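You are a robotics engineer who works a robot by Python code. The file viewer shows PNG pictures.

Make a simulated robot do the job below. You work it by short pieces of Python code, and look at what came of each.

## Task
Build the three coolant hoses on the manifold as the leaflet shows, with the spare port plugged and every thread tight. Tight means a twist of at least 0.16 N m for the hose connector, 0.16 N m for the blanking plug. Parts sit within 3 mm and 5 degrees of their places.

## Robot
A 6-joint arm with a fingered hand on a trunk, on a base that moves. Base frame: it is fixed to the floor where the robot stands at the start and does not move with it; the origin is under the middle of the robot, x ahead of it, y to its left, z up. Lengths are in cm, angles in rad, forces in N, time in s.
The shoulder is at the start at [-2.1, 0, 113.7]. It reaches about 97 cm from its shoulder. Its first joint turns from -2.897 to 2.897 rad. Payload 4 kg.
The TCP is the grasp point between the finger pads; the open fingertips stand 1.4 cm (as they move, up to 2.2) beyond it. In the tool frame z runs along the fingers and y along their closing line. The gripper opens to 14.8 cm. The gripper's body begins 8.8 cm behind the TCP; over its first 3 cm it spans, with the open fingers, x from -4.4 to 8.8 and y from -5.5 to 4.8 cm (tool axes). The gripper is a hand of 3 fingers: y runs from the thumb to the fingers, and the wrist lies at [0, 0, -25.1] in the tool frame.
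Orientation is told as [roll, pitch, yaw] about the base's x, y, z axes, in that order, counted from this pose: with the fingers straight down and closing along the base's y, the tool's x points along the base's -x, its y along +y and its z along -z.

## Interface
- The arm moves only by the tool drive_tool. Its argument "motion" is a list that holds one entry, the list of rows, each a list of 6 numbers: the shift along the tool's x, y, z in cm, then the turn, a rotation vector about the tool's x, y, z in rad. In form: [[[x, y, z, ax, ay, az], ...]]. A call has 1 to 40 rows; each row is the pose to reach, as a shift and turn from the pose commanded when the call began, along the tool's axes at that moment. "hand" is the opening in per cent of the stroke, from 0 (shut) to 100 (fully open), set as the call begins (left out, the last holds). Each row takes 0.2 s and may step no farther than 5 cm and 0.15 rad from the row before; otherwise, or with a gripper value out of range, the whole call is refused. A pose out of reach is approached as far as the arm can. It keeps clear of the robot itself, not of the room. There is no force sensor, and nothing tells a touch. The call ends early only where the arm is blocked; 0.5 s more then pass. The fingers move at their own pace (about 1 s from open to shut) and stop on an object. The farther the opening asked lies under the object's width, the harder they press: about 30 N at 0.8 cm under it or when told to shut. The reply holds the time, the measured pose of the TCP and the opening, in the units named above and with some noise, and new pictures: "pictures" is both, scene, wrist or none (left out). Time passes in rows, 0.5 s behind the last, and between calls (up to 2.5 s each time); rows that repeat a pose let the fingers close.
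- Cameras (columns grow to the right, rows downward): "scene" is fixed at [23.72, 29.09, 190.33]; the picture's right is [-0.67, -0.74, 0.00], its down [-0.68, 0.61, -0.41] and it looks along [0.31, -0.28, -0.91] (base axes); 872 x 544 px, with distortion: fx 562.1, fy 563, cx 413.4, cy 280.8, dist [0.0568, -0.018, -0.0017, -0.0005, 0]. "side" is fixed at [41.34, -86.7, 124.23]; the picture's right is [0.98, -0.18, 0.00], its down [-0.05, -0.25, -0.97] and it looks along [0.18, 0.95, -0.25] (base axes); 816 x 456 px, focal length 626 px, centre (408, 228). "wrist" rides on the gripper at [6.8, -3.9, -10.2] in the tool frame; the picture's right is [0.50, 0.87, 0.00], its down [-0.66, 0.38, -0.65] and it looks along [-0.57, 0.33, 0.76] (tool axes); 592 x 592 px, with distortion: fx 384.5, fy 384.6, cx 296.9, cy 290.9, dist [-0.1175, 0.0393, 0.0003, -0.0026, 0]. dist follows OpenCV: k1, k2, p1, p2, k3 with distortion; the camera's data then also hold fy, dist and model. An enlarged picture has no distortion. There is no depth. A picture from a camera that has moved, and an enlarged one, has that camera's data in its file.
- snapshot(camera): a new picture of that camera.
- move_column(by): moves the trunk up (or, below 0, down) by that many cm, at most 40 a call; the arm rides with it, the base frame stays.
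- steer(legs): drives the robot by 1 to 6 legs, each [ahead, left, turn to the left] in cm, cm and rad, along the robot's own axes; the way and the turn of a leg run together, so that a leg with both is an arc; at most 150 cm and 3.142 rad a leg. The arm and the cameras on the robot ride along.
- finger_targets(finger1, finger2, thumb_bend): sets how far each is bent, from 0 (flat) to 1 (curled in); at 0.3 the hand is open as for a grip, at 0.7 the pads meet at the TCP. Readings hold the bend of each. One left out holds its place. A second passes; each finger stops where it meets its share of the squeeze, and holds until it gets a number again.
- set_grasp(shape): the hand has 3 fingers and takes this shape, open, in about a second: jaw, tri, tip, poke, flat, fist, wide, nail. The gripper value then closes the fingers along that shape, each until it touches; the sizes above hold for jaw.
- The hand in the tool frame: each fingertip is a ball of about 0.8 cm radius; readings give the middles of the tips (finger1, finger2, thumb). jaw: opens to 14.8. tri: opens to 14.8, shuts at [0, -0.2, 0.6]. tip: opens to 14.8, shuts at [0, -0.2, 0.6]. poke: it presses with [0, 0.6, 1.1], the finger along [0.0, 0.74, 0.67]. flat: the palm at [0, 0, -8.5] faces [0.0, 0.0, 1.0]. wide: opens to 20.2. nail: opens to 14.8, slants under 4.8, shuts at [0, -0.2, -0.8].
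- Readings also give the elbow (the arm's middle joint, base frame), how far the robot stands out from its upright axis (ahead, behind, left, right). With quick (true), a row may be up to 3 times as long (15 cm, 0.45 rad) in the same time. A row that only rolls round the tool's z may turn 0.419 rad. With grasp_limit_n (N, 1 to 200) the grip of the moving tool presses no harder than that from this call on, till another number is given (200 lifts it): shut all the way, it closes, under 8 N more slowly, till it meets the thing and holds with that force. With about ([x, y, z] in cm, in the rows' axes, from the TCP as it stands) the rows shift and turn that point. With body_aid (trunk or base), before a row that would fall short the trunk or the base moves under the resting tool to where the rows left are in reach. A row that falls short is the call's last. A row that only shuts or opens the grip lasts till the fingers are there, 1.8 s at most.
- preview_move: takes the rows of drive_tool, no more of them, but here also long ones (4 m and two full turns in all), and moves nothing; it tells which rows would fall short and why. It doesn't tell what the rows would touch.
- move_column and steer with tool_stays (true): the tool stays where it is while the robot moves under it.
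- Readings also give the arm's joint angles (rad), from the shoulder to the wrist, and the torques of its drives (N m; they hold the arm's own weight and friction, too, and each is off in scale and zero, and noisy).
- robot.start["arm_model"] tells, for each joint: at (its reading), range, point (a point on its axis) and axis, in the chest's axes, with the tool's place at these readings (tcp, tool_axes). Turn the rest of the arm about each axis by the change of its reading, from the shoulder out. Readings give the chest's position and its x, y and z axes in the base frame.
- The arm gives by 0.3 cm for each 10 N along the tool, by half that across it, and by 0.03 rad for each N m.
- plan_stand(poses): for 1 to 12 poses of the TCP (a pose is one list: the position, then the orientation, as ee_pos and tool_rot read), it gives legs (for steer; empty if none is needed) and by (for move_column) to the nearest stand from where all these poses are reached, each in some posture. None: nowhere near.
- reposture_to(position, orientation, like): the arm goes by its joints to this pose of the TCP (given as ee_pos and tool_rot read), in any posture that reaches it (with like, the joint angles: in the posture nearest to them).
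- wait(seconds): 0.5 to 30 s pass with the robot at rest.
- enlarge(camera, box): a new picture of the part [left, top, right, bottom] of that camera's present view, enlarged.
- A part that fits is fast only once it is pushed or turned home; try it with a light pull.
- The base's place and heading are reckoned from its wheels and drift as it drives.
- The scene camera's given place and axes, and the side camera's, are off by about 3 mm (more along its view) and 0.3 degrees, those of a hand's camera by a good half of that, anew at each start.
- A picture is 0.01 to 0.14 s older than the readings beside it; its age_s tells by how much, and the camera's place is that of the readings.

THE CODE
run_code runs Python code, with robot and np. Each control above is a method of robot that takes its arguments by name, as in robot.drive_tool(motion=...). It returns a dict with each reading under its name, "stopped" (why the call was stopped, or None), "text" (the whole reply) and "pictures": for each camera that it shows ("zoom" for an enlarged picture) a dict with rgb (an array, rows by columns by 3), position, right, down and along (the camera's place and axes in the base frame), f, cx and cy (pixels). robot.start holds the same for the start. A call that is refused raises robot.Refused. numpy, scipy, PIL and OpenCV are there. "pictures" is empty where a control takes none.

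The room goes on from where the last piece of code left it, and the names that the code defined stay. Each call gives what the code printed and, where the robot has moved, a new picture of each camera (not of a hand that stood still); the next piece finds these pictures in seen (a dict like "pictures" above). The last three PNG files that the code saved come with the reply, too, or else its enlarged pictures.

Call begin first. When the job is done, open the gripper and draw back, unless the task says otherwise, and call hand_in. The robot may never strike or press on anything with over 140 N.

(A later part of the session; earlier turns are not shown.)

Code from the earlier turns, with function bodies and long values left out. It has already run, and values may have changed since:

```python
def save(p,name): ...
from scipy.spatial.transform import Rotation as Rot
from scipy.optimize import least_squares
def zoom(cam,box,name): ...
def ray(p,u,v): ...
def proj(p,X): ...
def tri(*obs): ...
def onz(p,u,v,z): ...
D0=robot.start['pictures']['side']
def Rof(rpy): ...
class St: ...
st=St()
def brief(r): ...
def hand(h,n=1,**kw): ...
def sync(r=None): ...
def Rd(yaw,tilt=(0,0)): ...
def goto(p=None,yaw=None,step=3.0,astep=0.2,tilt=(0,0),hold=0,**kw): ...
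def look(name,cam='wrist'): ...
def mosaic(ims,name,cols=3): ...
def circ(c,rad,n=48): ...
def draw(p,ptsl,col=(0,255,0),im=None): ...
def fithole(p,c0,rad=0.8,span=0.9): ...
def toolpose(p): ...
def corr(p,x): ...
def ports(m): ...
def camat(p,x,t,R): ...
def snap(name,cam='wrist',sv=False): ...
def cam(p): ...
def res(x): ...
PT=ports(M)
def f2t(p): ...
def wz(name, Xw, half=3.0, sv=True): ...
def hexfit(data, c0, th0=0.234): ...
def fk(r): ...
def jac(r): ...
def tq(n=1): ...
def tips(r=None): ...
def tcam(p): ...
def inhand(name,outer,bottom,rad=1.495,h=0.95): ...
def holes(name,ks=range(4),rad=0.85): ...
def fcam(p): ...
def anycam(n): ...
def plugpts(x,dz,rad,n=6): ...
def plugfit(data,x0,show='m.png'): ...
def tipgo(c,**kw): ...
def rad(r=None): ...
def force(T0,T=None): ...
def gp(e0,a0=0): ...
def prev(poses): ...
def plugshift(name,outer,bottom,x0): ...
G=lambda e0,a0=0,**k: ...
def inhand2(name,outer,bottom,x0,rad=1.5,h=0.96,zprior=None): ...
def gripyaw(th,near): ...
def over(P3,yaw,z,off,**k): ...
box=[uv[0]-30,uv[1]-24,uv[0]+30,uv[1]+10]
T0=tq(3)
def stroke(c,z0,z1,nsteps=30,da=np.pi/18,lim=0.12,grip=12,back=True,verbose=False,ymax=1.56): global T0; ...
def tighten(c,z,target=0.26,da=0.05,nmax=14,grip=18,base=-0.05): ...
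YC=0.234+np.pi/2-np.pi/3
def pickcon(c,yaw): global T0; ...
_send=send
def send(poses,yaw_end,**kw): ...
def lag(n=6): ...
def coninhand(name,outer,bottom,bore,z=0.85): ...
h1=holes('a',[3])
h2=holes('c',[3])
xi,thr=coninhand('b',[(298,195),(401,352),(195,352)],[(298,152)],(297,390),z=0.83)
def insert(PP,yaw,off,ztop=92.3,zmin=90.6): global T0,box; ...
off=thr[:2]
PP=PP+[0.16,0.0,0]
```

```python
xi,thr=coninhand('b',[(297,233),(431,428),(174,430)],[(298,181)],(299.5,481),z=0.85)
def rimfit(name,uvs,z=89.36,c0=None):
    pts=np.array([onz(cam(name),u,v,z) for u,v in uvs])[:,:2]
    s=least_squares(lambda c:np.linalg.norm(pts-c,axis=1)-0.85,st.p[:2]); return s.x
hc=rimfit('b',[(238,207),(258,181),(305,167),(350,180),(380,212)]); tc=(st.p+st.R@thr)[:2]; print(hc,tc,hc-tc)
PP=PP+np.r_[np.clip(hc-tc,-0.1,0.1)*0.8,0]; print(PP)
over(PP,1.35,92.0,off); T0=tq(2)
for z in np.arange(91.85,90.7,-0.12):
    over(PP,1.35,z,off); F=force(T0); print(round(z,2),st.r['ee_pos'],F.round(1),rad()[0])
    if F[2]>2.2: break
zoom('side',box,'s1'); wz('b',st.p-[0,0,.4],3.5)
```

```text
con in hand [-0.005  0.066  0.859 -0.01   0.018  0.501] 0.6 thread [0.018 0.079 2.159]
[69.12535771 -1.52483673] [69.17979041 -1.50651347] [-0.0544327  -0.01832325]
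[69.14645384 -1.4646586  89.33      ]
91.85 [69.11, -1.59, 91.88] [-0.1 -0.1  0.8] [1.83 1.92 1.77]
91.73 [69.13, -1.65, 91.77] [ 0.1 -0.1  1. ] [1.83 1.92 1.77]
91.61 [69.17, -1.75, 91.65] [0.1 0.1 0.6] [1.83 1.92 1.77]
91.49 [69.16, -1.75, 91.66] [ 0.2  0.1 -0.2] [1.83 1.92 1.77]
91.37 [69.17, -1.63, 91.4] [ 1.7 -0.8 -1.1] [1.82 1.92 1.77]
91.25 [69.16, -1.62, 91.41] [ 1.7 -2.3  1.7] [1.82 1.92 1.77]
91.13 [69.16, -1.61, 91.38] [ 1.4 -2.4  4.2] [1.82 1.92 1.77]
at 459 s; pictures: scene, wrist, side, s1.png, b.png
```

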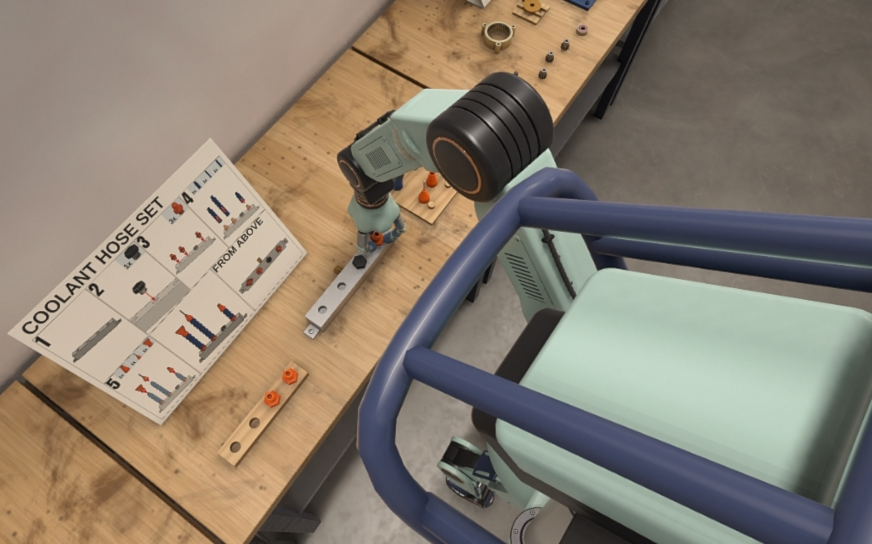

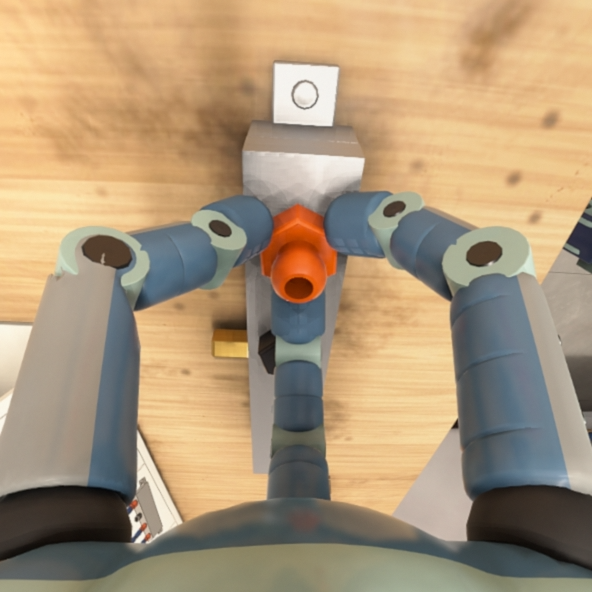

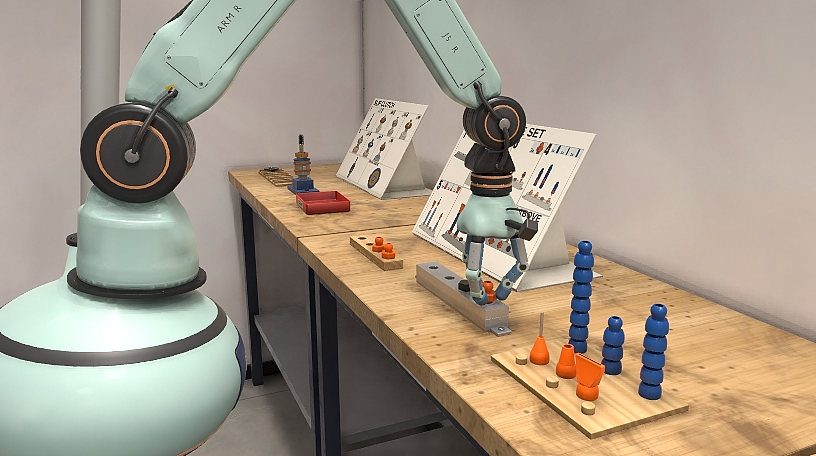

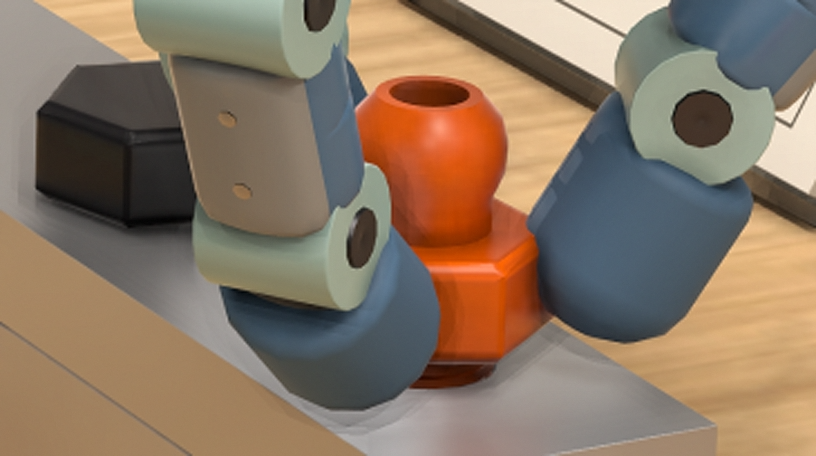

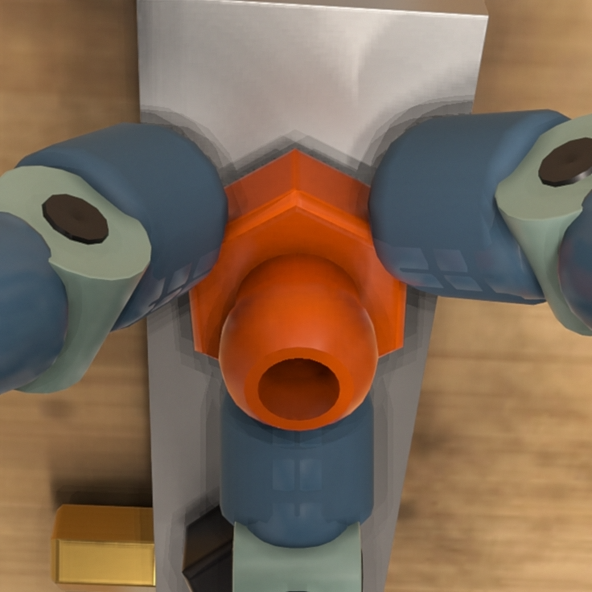

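```python
def stroke(c,z0,z1,nsteps=30,da=np.pi/18,lim=0.11,grip=12,back=True,coarse=False):
    global T0
    if coarse: nsteps//=2; da*=2
    if back:
        hand(22); goto([*c,z0+1.4],step=0.7)
        q7=st.r['joint angles'][6]; y=st.yaw+np.pi/3*np.floor((q7+2.95)/(np.pi/3)); goto(yaw=y,astep=0.4)
        goto([*c,z0+0.7]); goto([*c,z0+0.3]); l=lag(4); goto([*c,z0+0.02]); T0=tq(2); print('lag',l)
        if abs(l[2]-0.05)>0.12: st.p=st.p+[0,0,l[2]-0.05]; goto([*c,z0+0.02]); print('z corrected')
        hand(0,grasp_limit_n=grip); hand(0,n=2)
    else: hand(0,grasp_limit_n=grip,n=2)
    y0=st.yaw; out=[]; hit=False
    for i in range(1,nsteps+1):
        goto([*c,z0+(z1-z0)*i/nsteps],yaw=y0-i*da,astep=0.14); T=tq()
        if T[6]+0.05>lim-0.03: T=tq(3)
        out.append(round(float(T[6]),2))
        if i%(nsteps//3)==0: print(i,st.r['ee_pos'],st.r['opening'],'F',force(T0,T).round(1),'q7',st.r['joint angles'][6],rad()[0])
        if T[6]+0.05>lim: hit=True; break
        if st.r['stopped'] or st.r['joint angles'][6]>2.8: break
    print('t7',out); return hit
SC=np.array([69.13,-1.5])
h=stroke(SC,91.2,91.08,back=False,coarse=True); zoom('side',box,'s0')
if not h: h=stroke(SC,91.0,90.88,coarse=True); zoom('side',box,'s1')
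wz('b',st.p-[0,0,.4],3.5)
```

```text
5 [69.04, -1.65, 91.25] 2.19 F [ 2.4 -1.3  0. ] q7 -1.164 [1.78 1.9  1.77]
10 [69.05, -1.68, 91.25] 2.2 F [ 0.2 -0.1  1. ] q7 0.565 [1.84 1.89 1.77]
15 [69.02, -1.58, 91.1] 2.24 F [2.5 1.6 2.2] q7 2.316 [1.81 1.81 1.76]
t7 [-0.01, -0.03, -0.05, -0.09, -0.04, -0.05, -0.04, -0.05, -0.07, -0.06, -0.04, -0.05, -0.03, -0.03, -0.04]
lag [-0.08 -0.12  0.04]
5 [69.12, -1.49, 90.93] 2.29 F [ 0.4 -0.2  0.9] q7 -1.171 [1.85 1.85 1.92]
10 [69.22, -1.63, 90.95] 2.26 F [ 2.3 -1.6 -0.2] q7 0.578 [1.81 1.69 1.92]
15 [69.15, -1.74, 90.9] 2.32 F [-0.3 -0.9 -2.7] q7 2.318 [1.82 1.86 1.87]
t7 [-0.09, -0.05, -0.06, -0.02, -0.03, -0.02, -0.05, -0.08, -0.07, -0.01, -0.02, -0.03, -0.03, -0.06, -0.1]
at 498 s; pictures: scene, wrist, side, s0.png, s1.png, b.png
```

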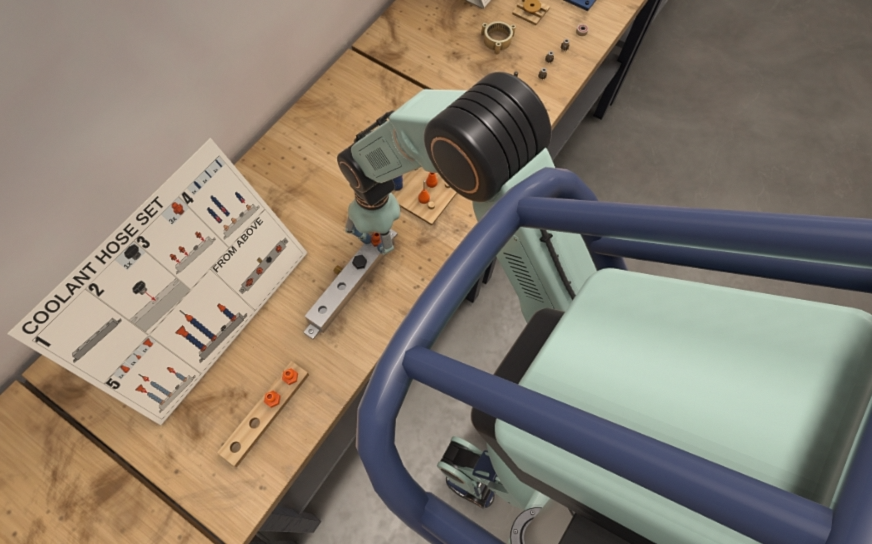

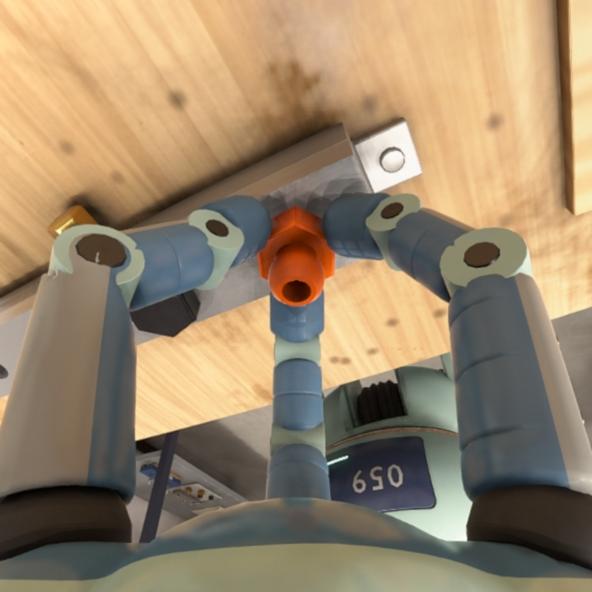

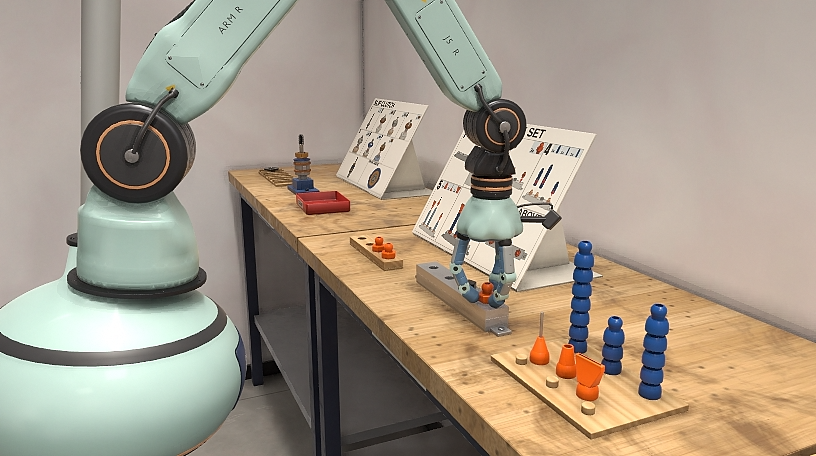

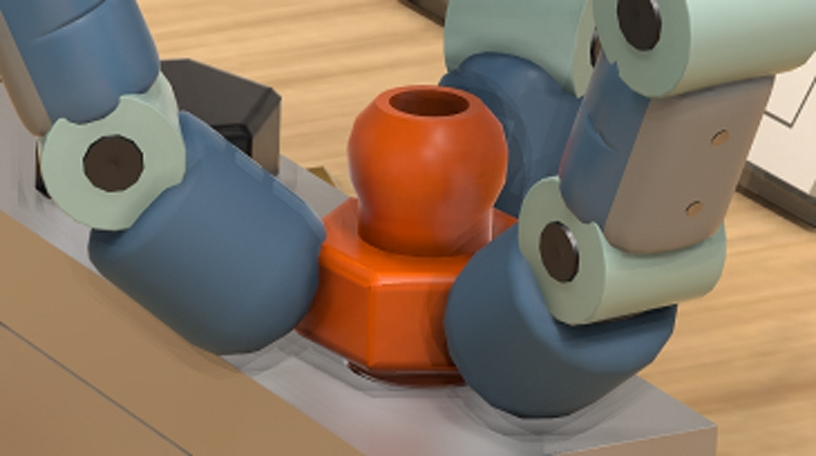

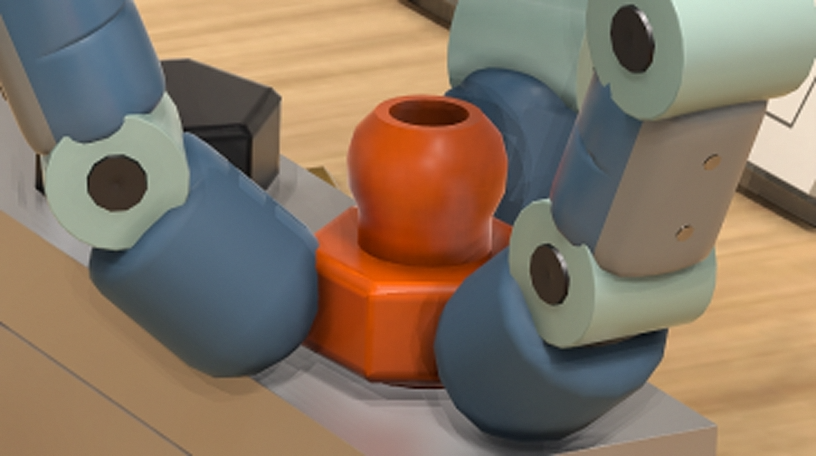

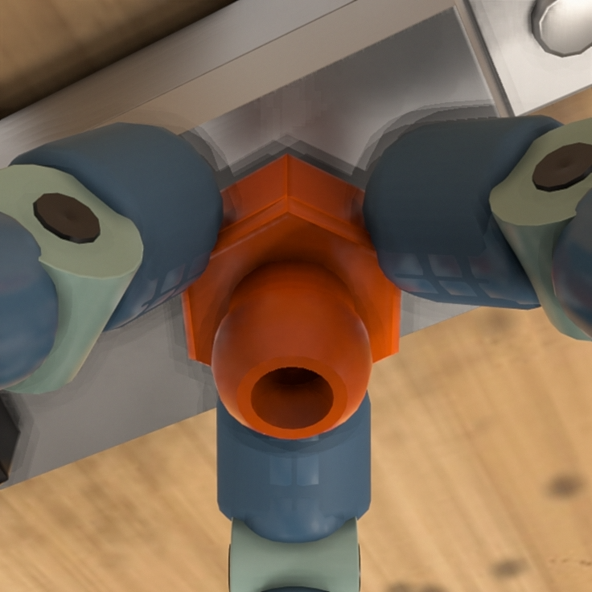

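```python
h=stroke(SC,90.9,90.85)
if not h: h=stroke(SC,90.86,90.83)
print(h,st.yaw); zoom('side',box,'s0')
if h: tighten(SC,90.8,target=0.27)
zoom('side',box,'s1'); wz('b',st.p-[0,0,.4],3.5)
```

```text
lag [-0.04 -0.16 -0.01]
10 [69.09, -1.64, 90.84] 2.42 F [ 1.1  2.5 -3.6] q7 -1.175 [1.83 1.92 1.86]
20 [69.12, -1.64, 90.82] 2.5 F [ 2.2 -1.8 -2.8] q7 0.576 [1.83 1.9  1.82]
30 [69.06, -1.6, 90.82] 2.39 F [ 1.8 -2.1 -3.1] q7 2.332 [1.83 1.72 1.77]
t7 [-0.03, -0.05, -0.07, -0.03, -0.01, -0.02, -0.06, -0.06, -0.03, -0.04, -0.11, -0.09, -0.1, -0.01, -0.02, -0.06, 0.0, -0.01, 0.02, 0.01, -0.02, -0.01, -0.03, -0.02, 0.02, -0.02, -0.05, -0.01, -0.02, -0.04]
lag [ 0.03 -0.14  0.12]
10 [69.12, -1.56, 90.94] 2.2 F [ 2.6 -2.5 -0.7] q7 -1.168 [1.83 1.93 1.82]
t7 [-0.02, -0.01, -0.05, 0.01, -0.06, -0.07, 0.0, 0.01, -0.01, -0.03, 0.01, -0.01, -0.02, -0.04, -0.02, 0.03, 0.12]
True -1.6170597283903625
0 -1.667 [68.95, -1.62, 90.86] 2.15 F [-2.1  0.7 -0.6] twist 0.197 [1.86 1.88 1.7 ]
1 -1.717 [68.93, -1.61, 90.86] 2.15 F [-0.5 -0.1 -0.8] twist 0.24 [1.86 1.88 1.7 ]
2 -1.767 [68.94, -1.61, 90.85] 2.17 F [-1.8  1.5 -0.6] twist 0.267 [1.86 1.88 1.7 ]
3 -1.817 [68.93, -1.6, 90.86] 2.17 F [-1.2  0.6 -0.6] twist 0.34 [1.86 1.88 1.7 ]
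at 561 s; pictures: scene, wrist, side, s0.png, s1.png, b.png
```

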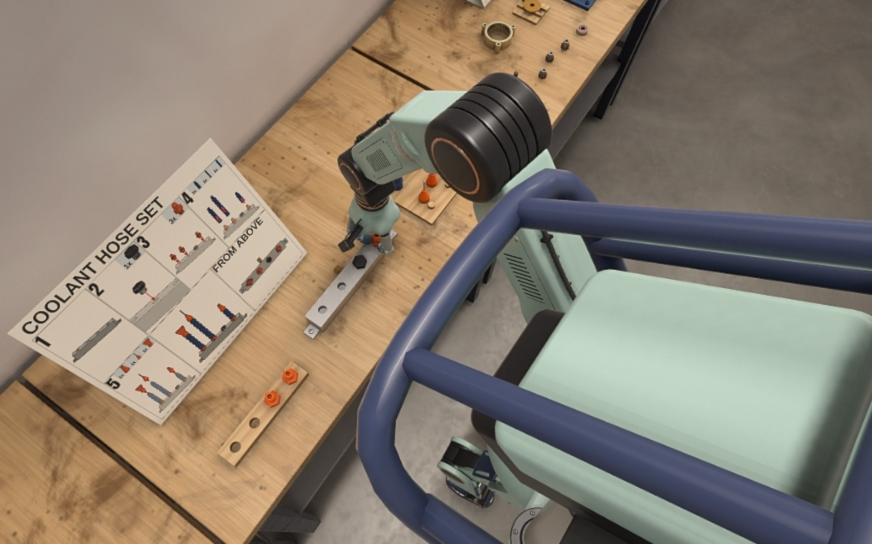

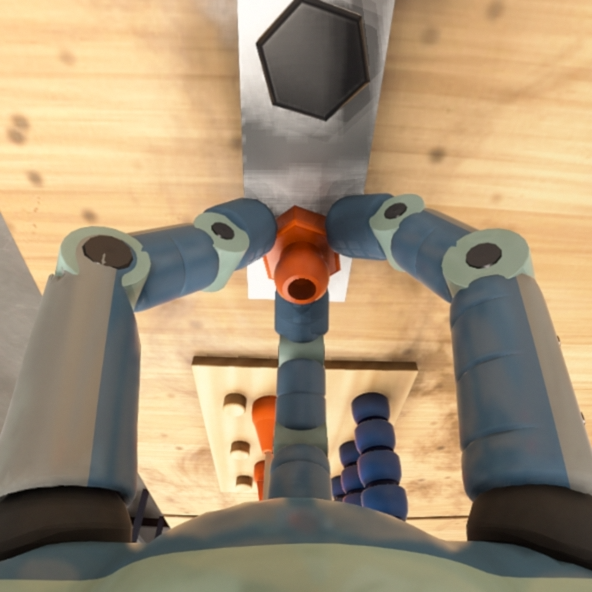

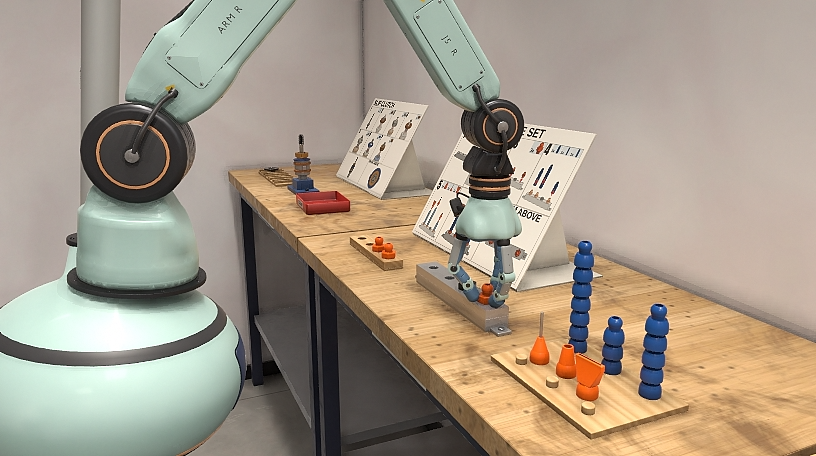

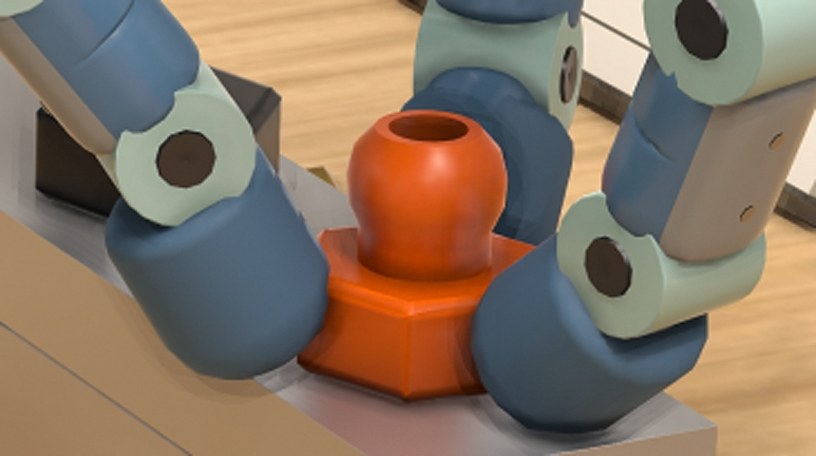

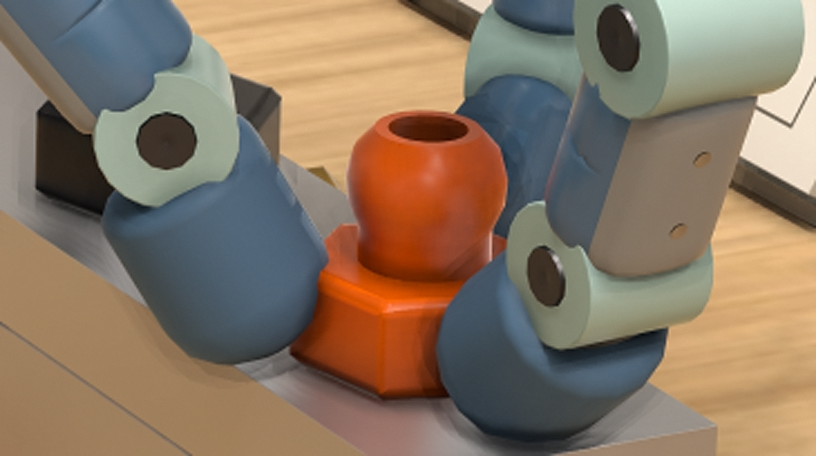

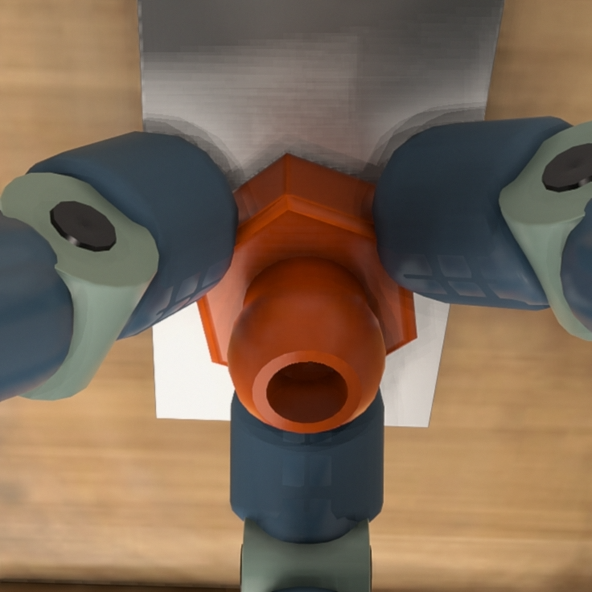

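```python
def viewcon(c):
    goto([*c,97],yaw=YC); goto([*c,92.5],step=1.5,hold=2); wz('k0',[*c,89.5],3)
    goto(yaw=YC-2.094,astep=0.35,hold=2); wz('k1',[*c,89.5],3); goto(yaw=YC,astep=0.35,hold=1); print('lag',lag(5))
hand(23,n=2); goto([*SC,93.5],step=0.7); zoom('side',box,'s1'); goto([*SC,97])
K=np.array([56.48,38.13])-5*np.array([-np.sin(0.234),np.cos(0.234)]); print(K); viewcon(K)
```

```text
[57.63935177 33.26626651]
lag [-0.12 -0.15  0.09]
at 573 s; pictures: scene, wrist, side, s1.png, k0.png, k1.png
```

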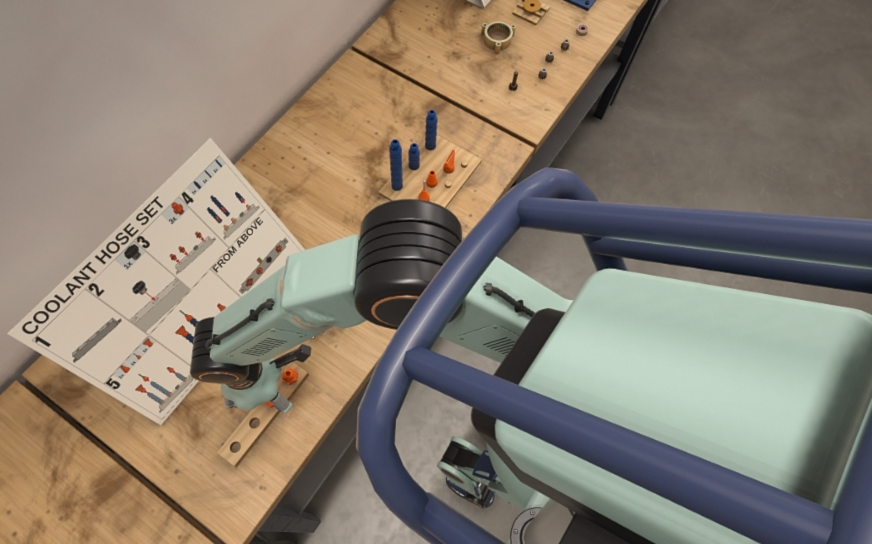

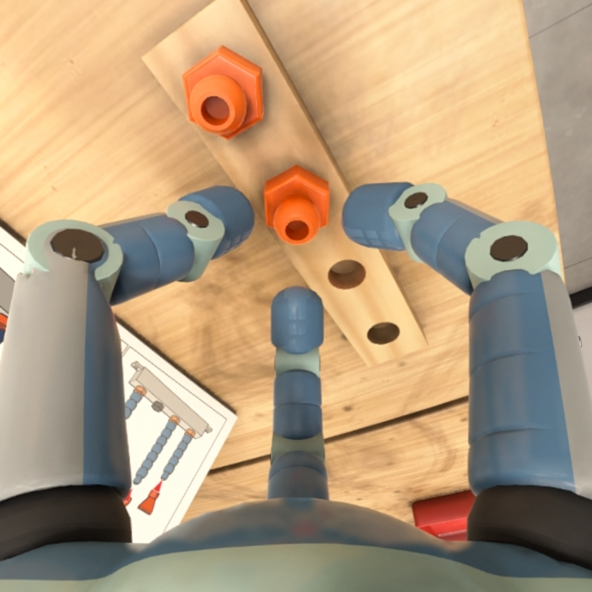

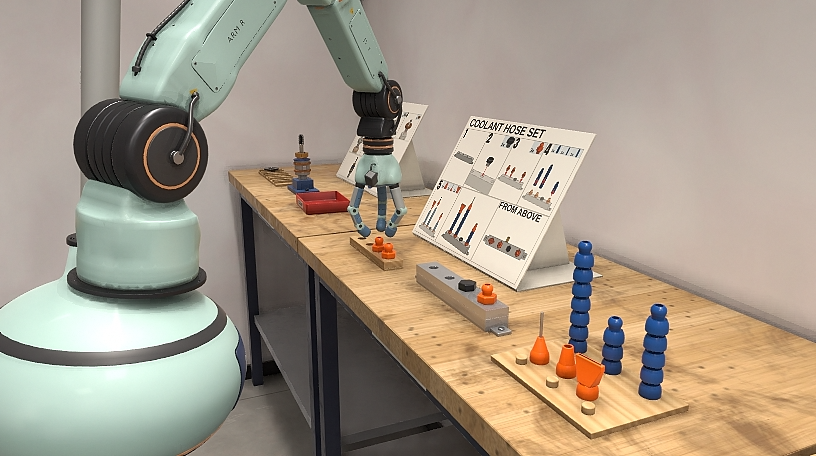

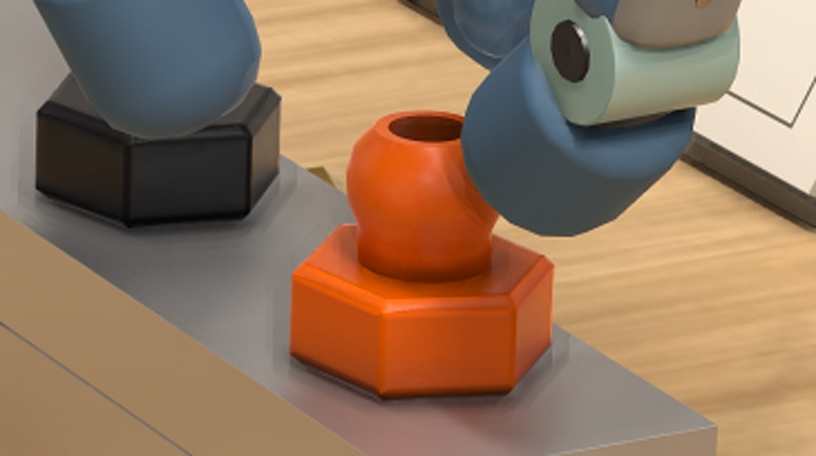

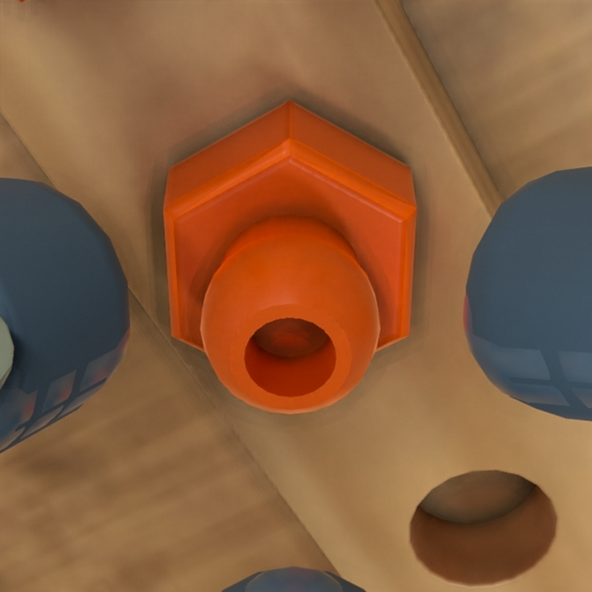

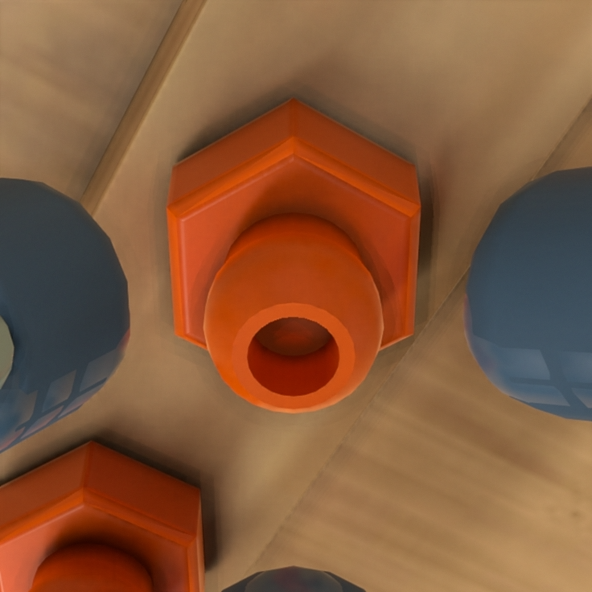

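```python
x=hexfit([('k0','o',[(290,138),(417,208),(409,336),(172,337),(164,209)]),('k0','b',[(290,99),(411,167),(170,168)]),('k1','o',[(294,137),(420,206),(413,335),(176,335),(167,207)]),('k1','b',[(293,98),(415,166),(173,166)])],[*K,89.1])
def pickcon(c,yaw):
    global T0
    goto([*c,91.5],yaw=yaw); hand(23); goto([*c,90.0],step=0.6); T0=tq(2)
    for z in (89.6,89.45,89.32,89.2):
        goto([*c,z]); F=force(T0); print(z,st.r['ee_pos'],F.round(1))
        if F[2]>2 and z<89.4: break
    hand(0,grasp_limit_n=8); hand(0,n=4); print(st.r['opening'],rad(),force(T0).round(1))
    goto([*c,89.9],step=0.15); print(st.r['opening'],rad(),force(T0).round(1)); wz('a',st.p-[0,0,0.4],3.5)
    goto([*c,91.0],step=0.3,hold=3); print(st.r['opening'],rad(),force(T0).round(1)); wz('b',st.p-[0,0,0.4],3.5)
K=x[:2].copy(); pickcon(K,gripyaw(x[2],YC))
```

```text
['b', 'o'] [57.66  33.272  0.237 87.958  1.485 88.908  1.489] 1.0
89.6 [57.7, 33.25, 89.62] [ 0.4  0.1 -0.2]
89.45 [57.62, 33.21, 89.44] [-0.1  0.  -0.5]
89.32 [57.72, 33.09, 89.29] [ 0.1  0.1 -0.7]
89.2 [57.61, 33.06, 89.29] [0.5 0.8 1.2]
2.47 (array([2.02, 1.81, 1.8 ]), np.float64(1.875), array([0.64, 0.46, 0.5 ])) [-2.3 -0.9  1.4]
2.32 (array([1.96, 1.81, 1.91]), np.float64(1.893), array([0.58, 0.46, 0.61])) [ 0.5  0.  -0.7]
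2.32 (array([1.96, 1.81, 1.91]), np.float64(1.893), array([0.58, 0.46, 0.61])) [ 0.1 -0.1  0.1]
at 582 s; pictures: scene, wrist, side, a.png, b.png
```

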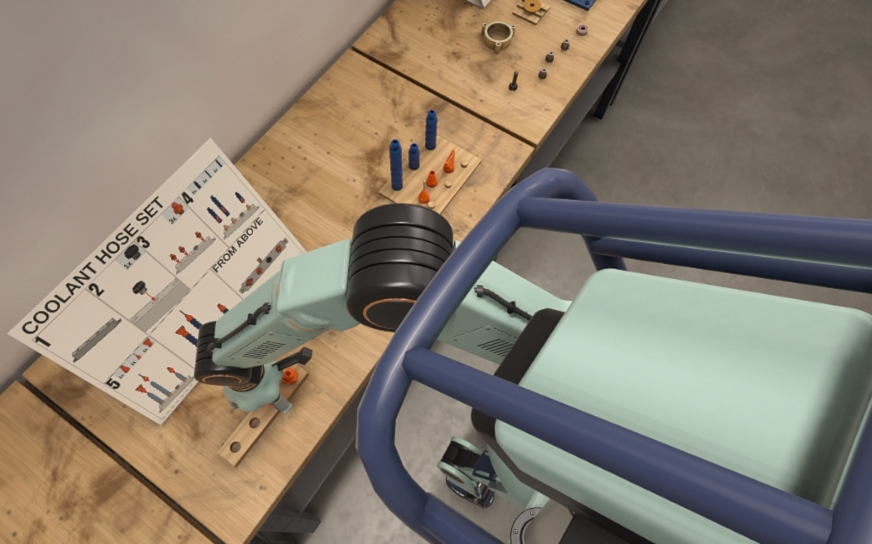

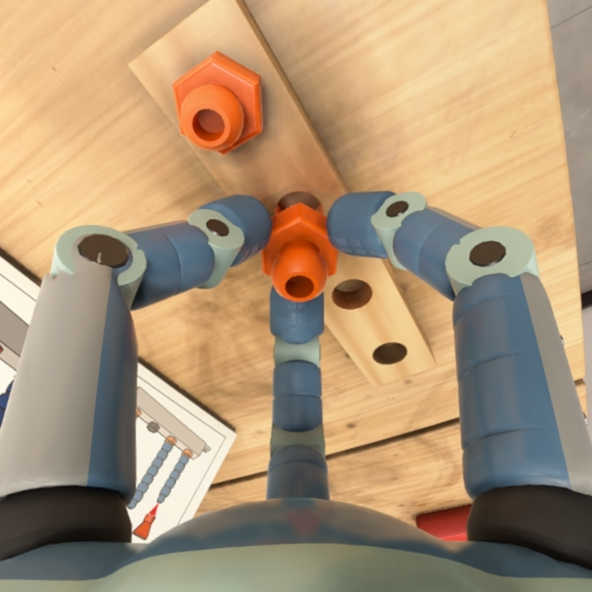

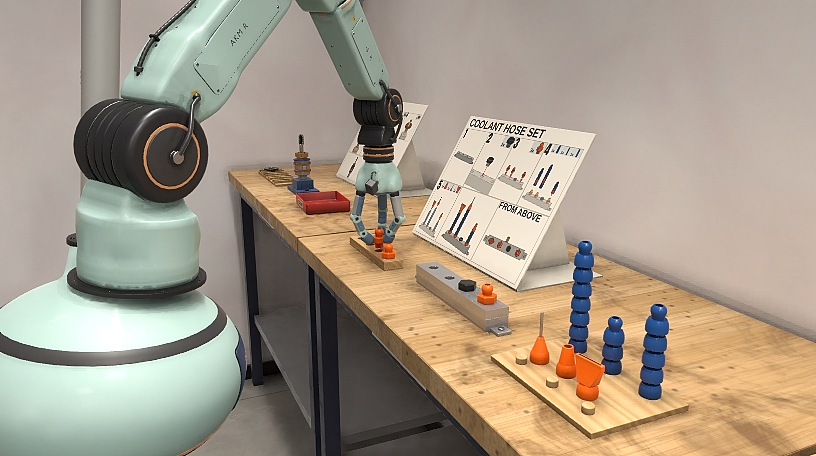

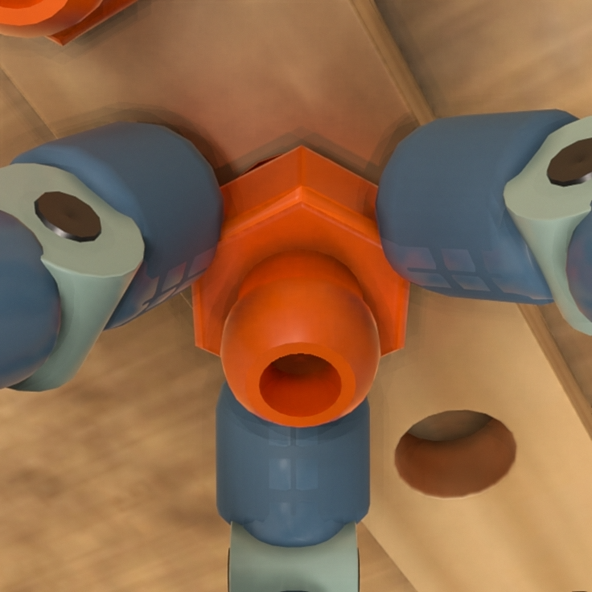

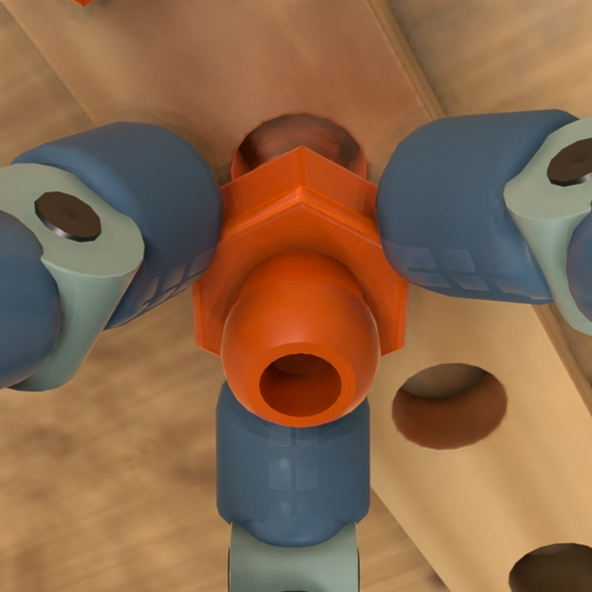

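```python
xi,thr=coninhand('b',[(302,188),(405,347),(197,347)],[(302,146)],(300.5,385),z=0.86); off=thr[:2]
def hover(k,yaw):
    global PP,box
    goto(st.p+[0,0,3.5],step=1); over(PT[k],yaw,95.5,off,step=2); over(PT[k],yaw,95.0,off,hold=1)
    wz('a',st.p-[0,0,3.0],5,sv=False); h=holes('a',[k])[k]; PP=PT[k]+h
    over(PP,yaw,92.7,off,step=1); over(PP,yaw,92.15,off,step=0.3,hold=1); print(brief(st.r),rad())
    uv=proj(fcam(D0),PP); box=[uv[0]-30,uv[1]-26,uv[0]+30,uv[1]+8]; zoom('side',box,'s0'); wz('b',st.p-[0,0,1.5],3.0)
YI=1.6; hover(1,YI)
```

```text
con in hand [ 0.051  0.056  0.861 -0.015  0.002  0.524] 0.3 thread [0.053 0.075 2.161]
port 1 [-0.043 -0.06   0.   ] 0.853 19.5
t=589.3 pos=[66.41, 9.91, 92.15] rot=[-0.001, 0.002, 1.604] open=2.37 q=[-0.051, 0.428, 0.0, 1.991, -0.017, 0.602, -2.859] tq=[-1.27, -17.24, -0.11, -4.94, 0.02, -0.28, -0.03] stop=None (array([1.99, 1.81, 1.79]), np.float64(1.862), array([0.56, 0.46, 0.51]))
at 589 s; pictures: scene, wrist, side, h.png, s0.png, b.png
```

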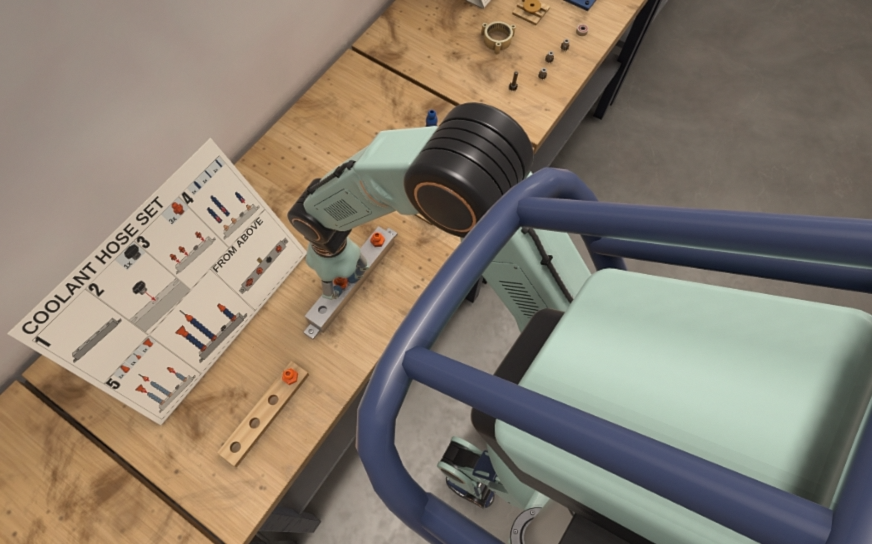

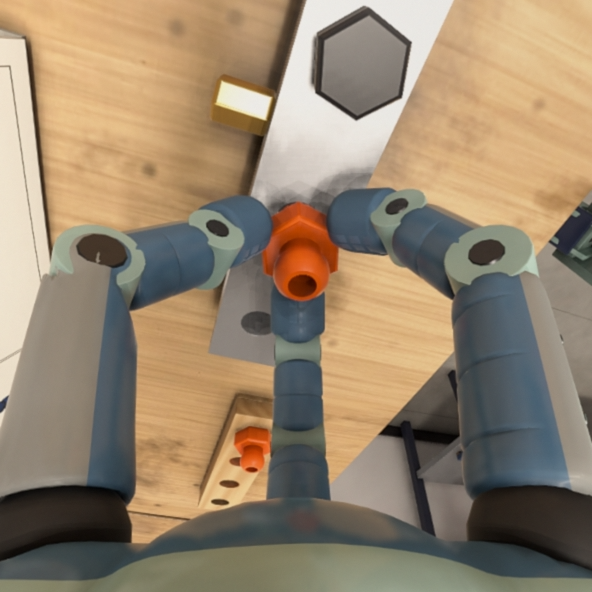

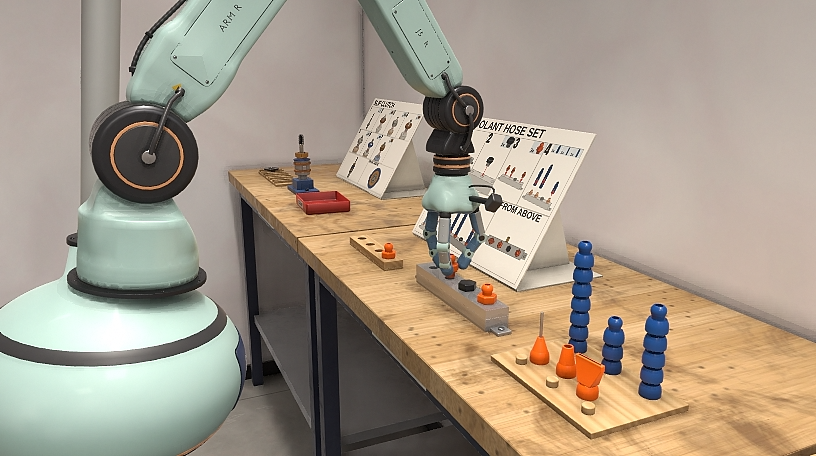

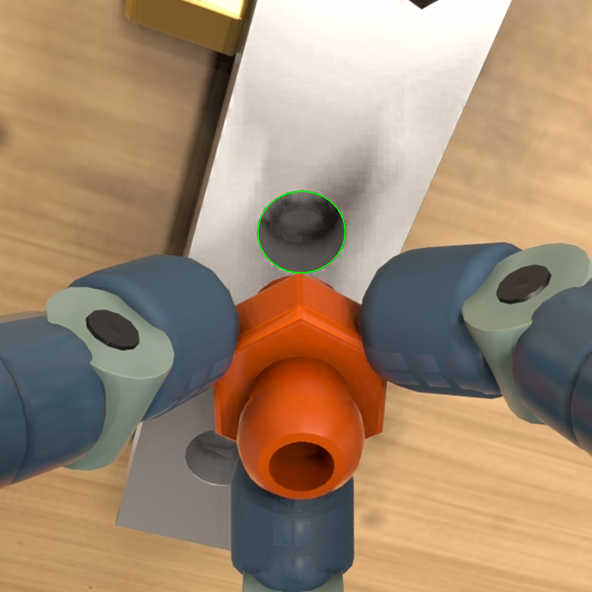

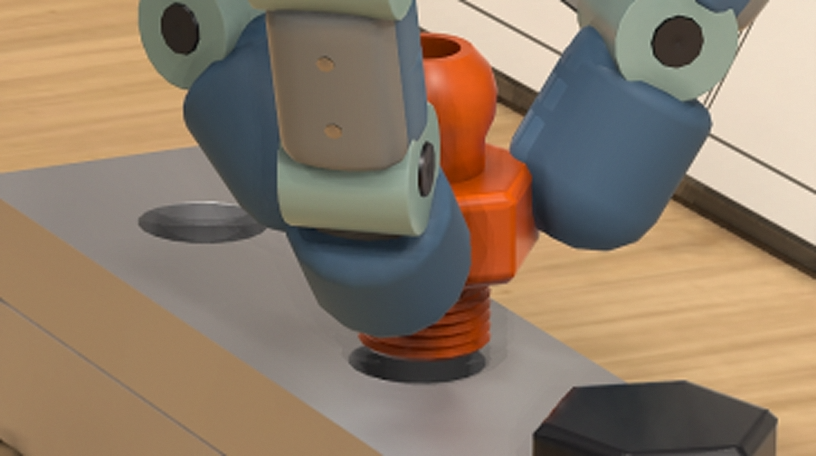

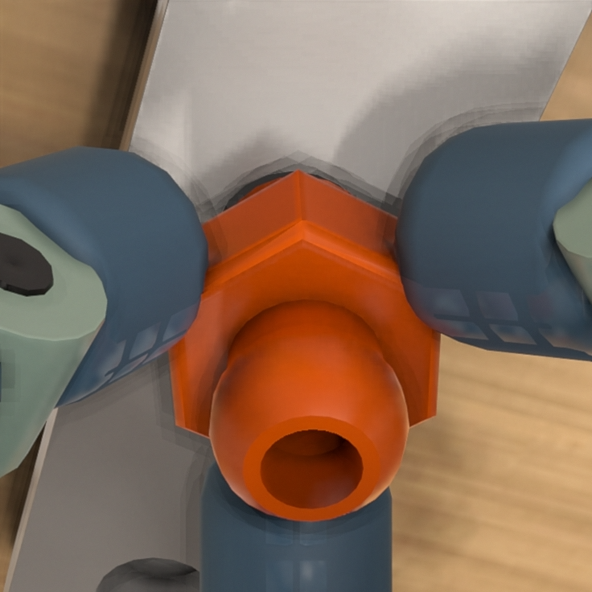

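```python
xi,thr=coninhand('b',[(302,222),(436,416),(176,426)],[(300,169)],(311,469),z=0.86)
hc=rimfit('b',[(226,205),(245,184),(285,171),(325,178),(345,190)]); tc=(st.p+st.R@thr)[:2]; print(hc,tc,hc-tc)
def down(PP,yaw):
    global T0
    over(PP,yaw,92.2,off); over(PP,yaw,92.0,off); T0=tq(2)
    for z in np.arange(91.85,90.9,-0.12):
        over(PP,yaw,z,off); F=force(T0); print(round(z,2),st.r['ee_pos'],F.round(1),rad()[0])
        if F[2]>2.2: break
    zoom('side',box,'s1'); wz('b',st.p-[0,0,.4],3.5); return z
PP=PP+[-0.09,np.clip((hc-tc)[1],-0.1,0.1)*0.8,0]; print(PP); z=down(PP,YI)
```

```text
con in hand [ 0.108  0.029  0.847  0.017 -0.011  0.503] 0.5 thread [0.094 0.007 2.147]
[66.35936347 10.16153222] [66.36591855  9.99396828] [-0.00655508  0.16756393]
[66.20612126 10.11241677 89.33130561]
91.85 [66.27, 10.02, 92.04] [-0.1 -0.1 -0. ] [2.05 1.81 1.79]
91.73 [66.36, 10.16, 91.91] [ 0.3 -0.1 -1.2] [1.99 1.81 1.79]
91.61 [66.15, 10.12, 91.67] [ 0.5  0.3 -0.6] [1.99 1.89 1.79]
91.49 [66.25, 9.89, 91.54] [ 0.5  0.1 -1.2] [1.99 1.85 1.79]
91.37 [66.34, 10.03, 91.37] [1.6 1.  0. ] [1.99 1.85 1.95]
91.25 [66.27, 9.98, 91.25] [ 2.1  2.  -0.5] [1.89 1.88 1.95]
91.13 [66.26, 9.99, 91.24] [ 1.7  2.3 -0.6] [1.93 1.76 1.95]
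91.01 [66.16, 9.98, 91.23] [0.3 0.6 2.8] [1.93 1.76 1.95]
at 595 s; pictures: scene, wrist, side, s1.png, b.png
```

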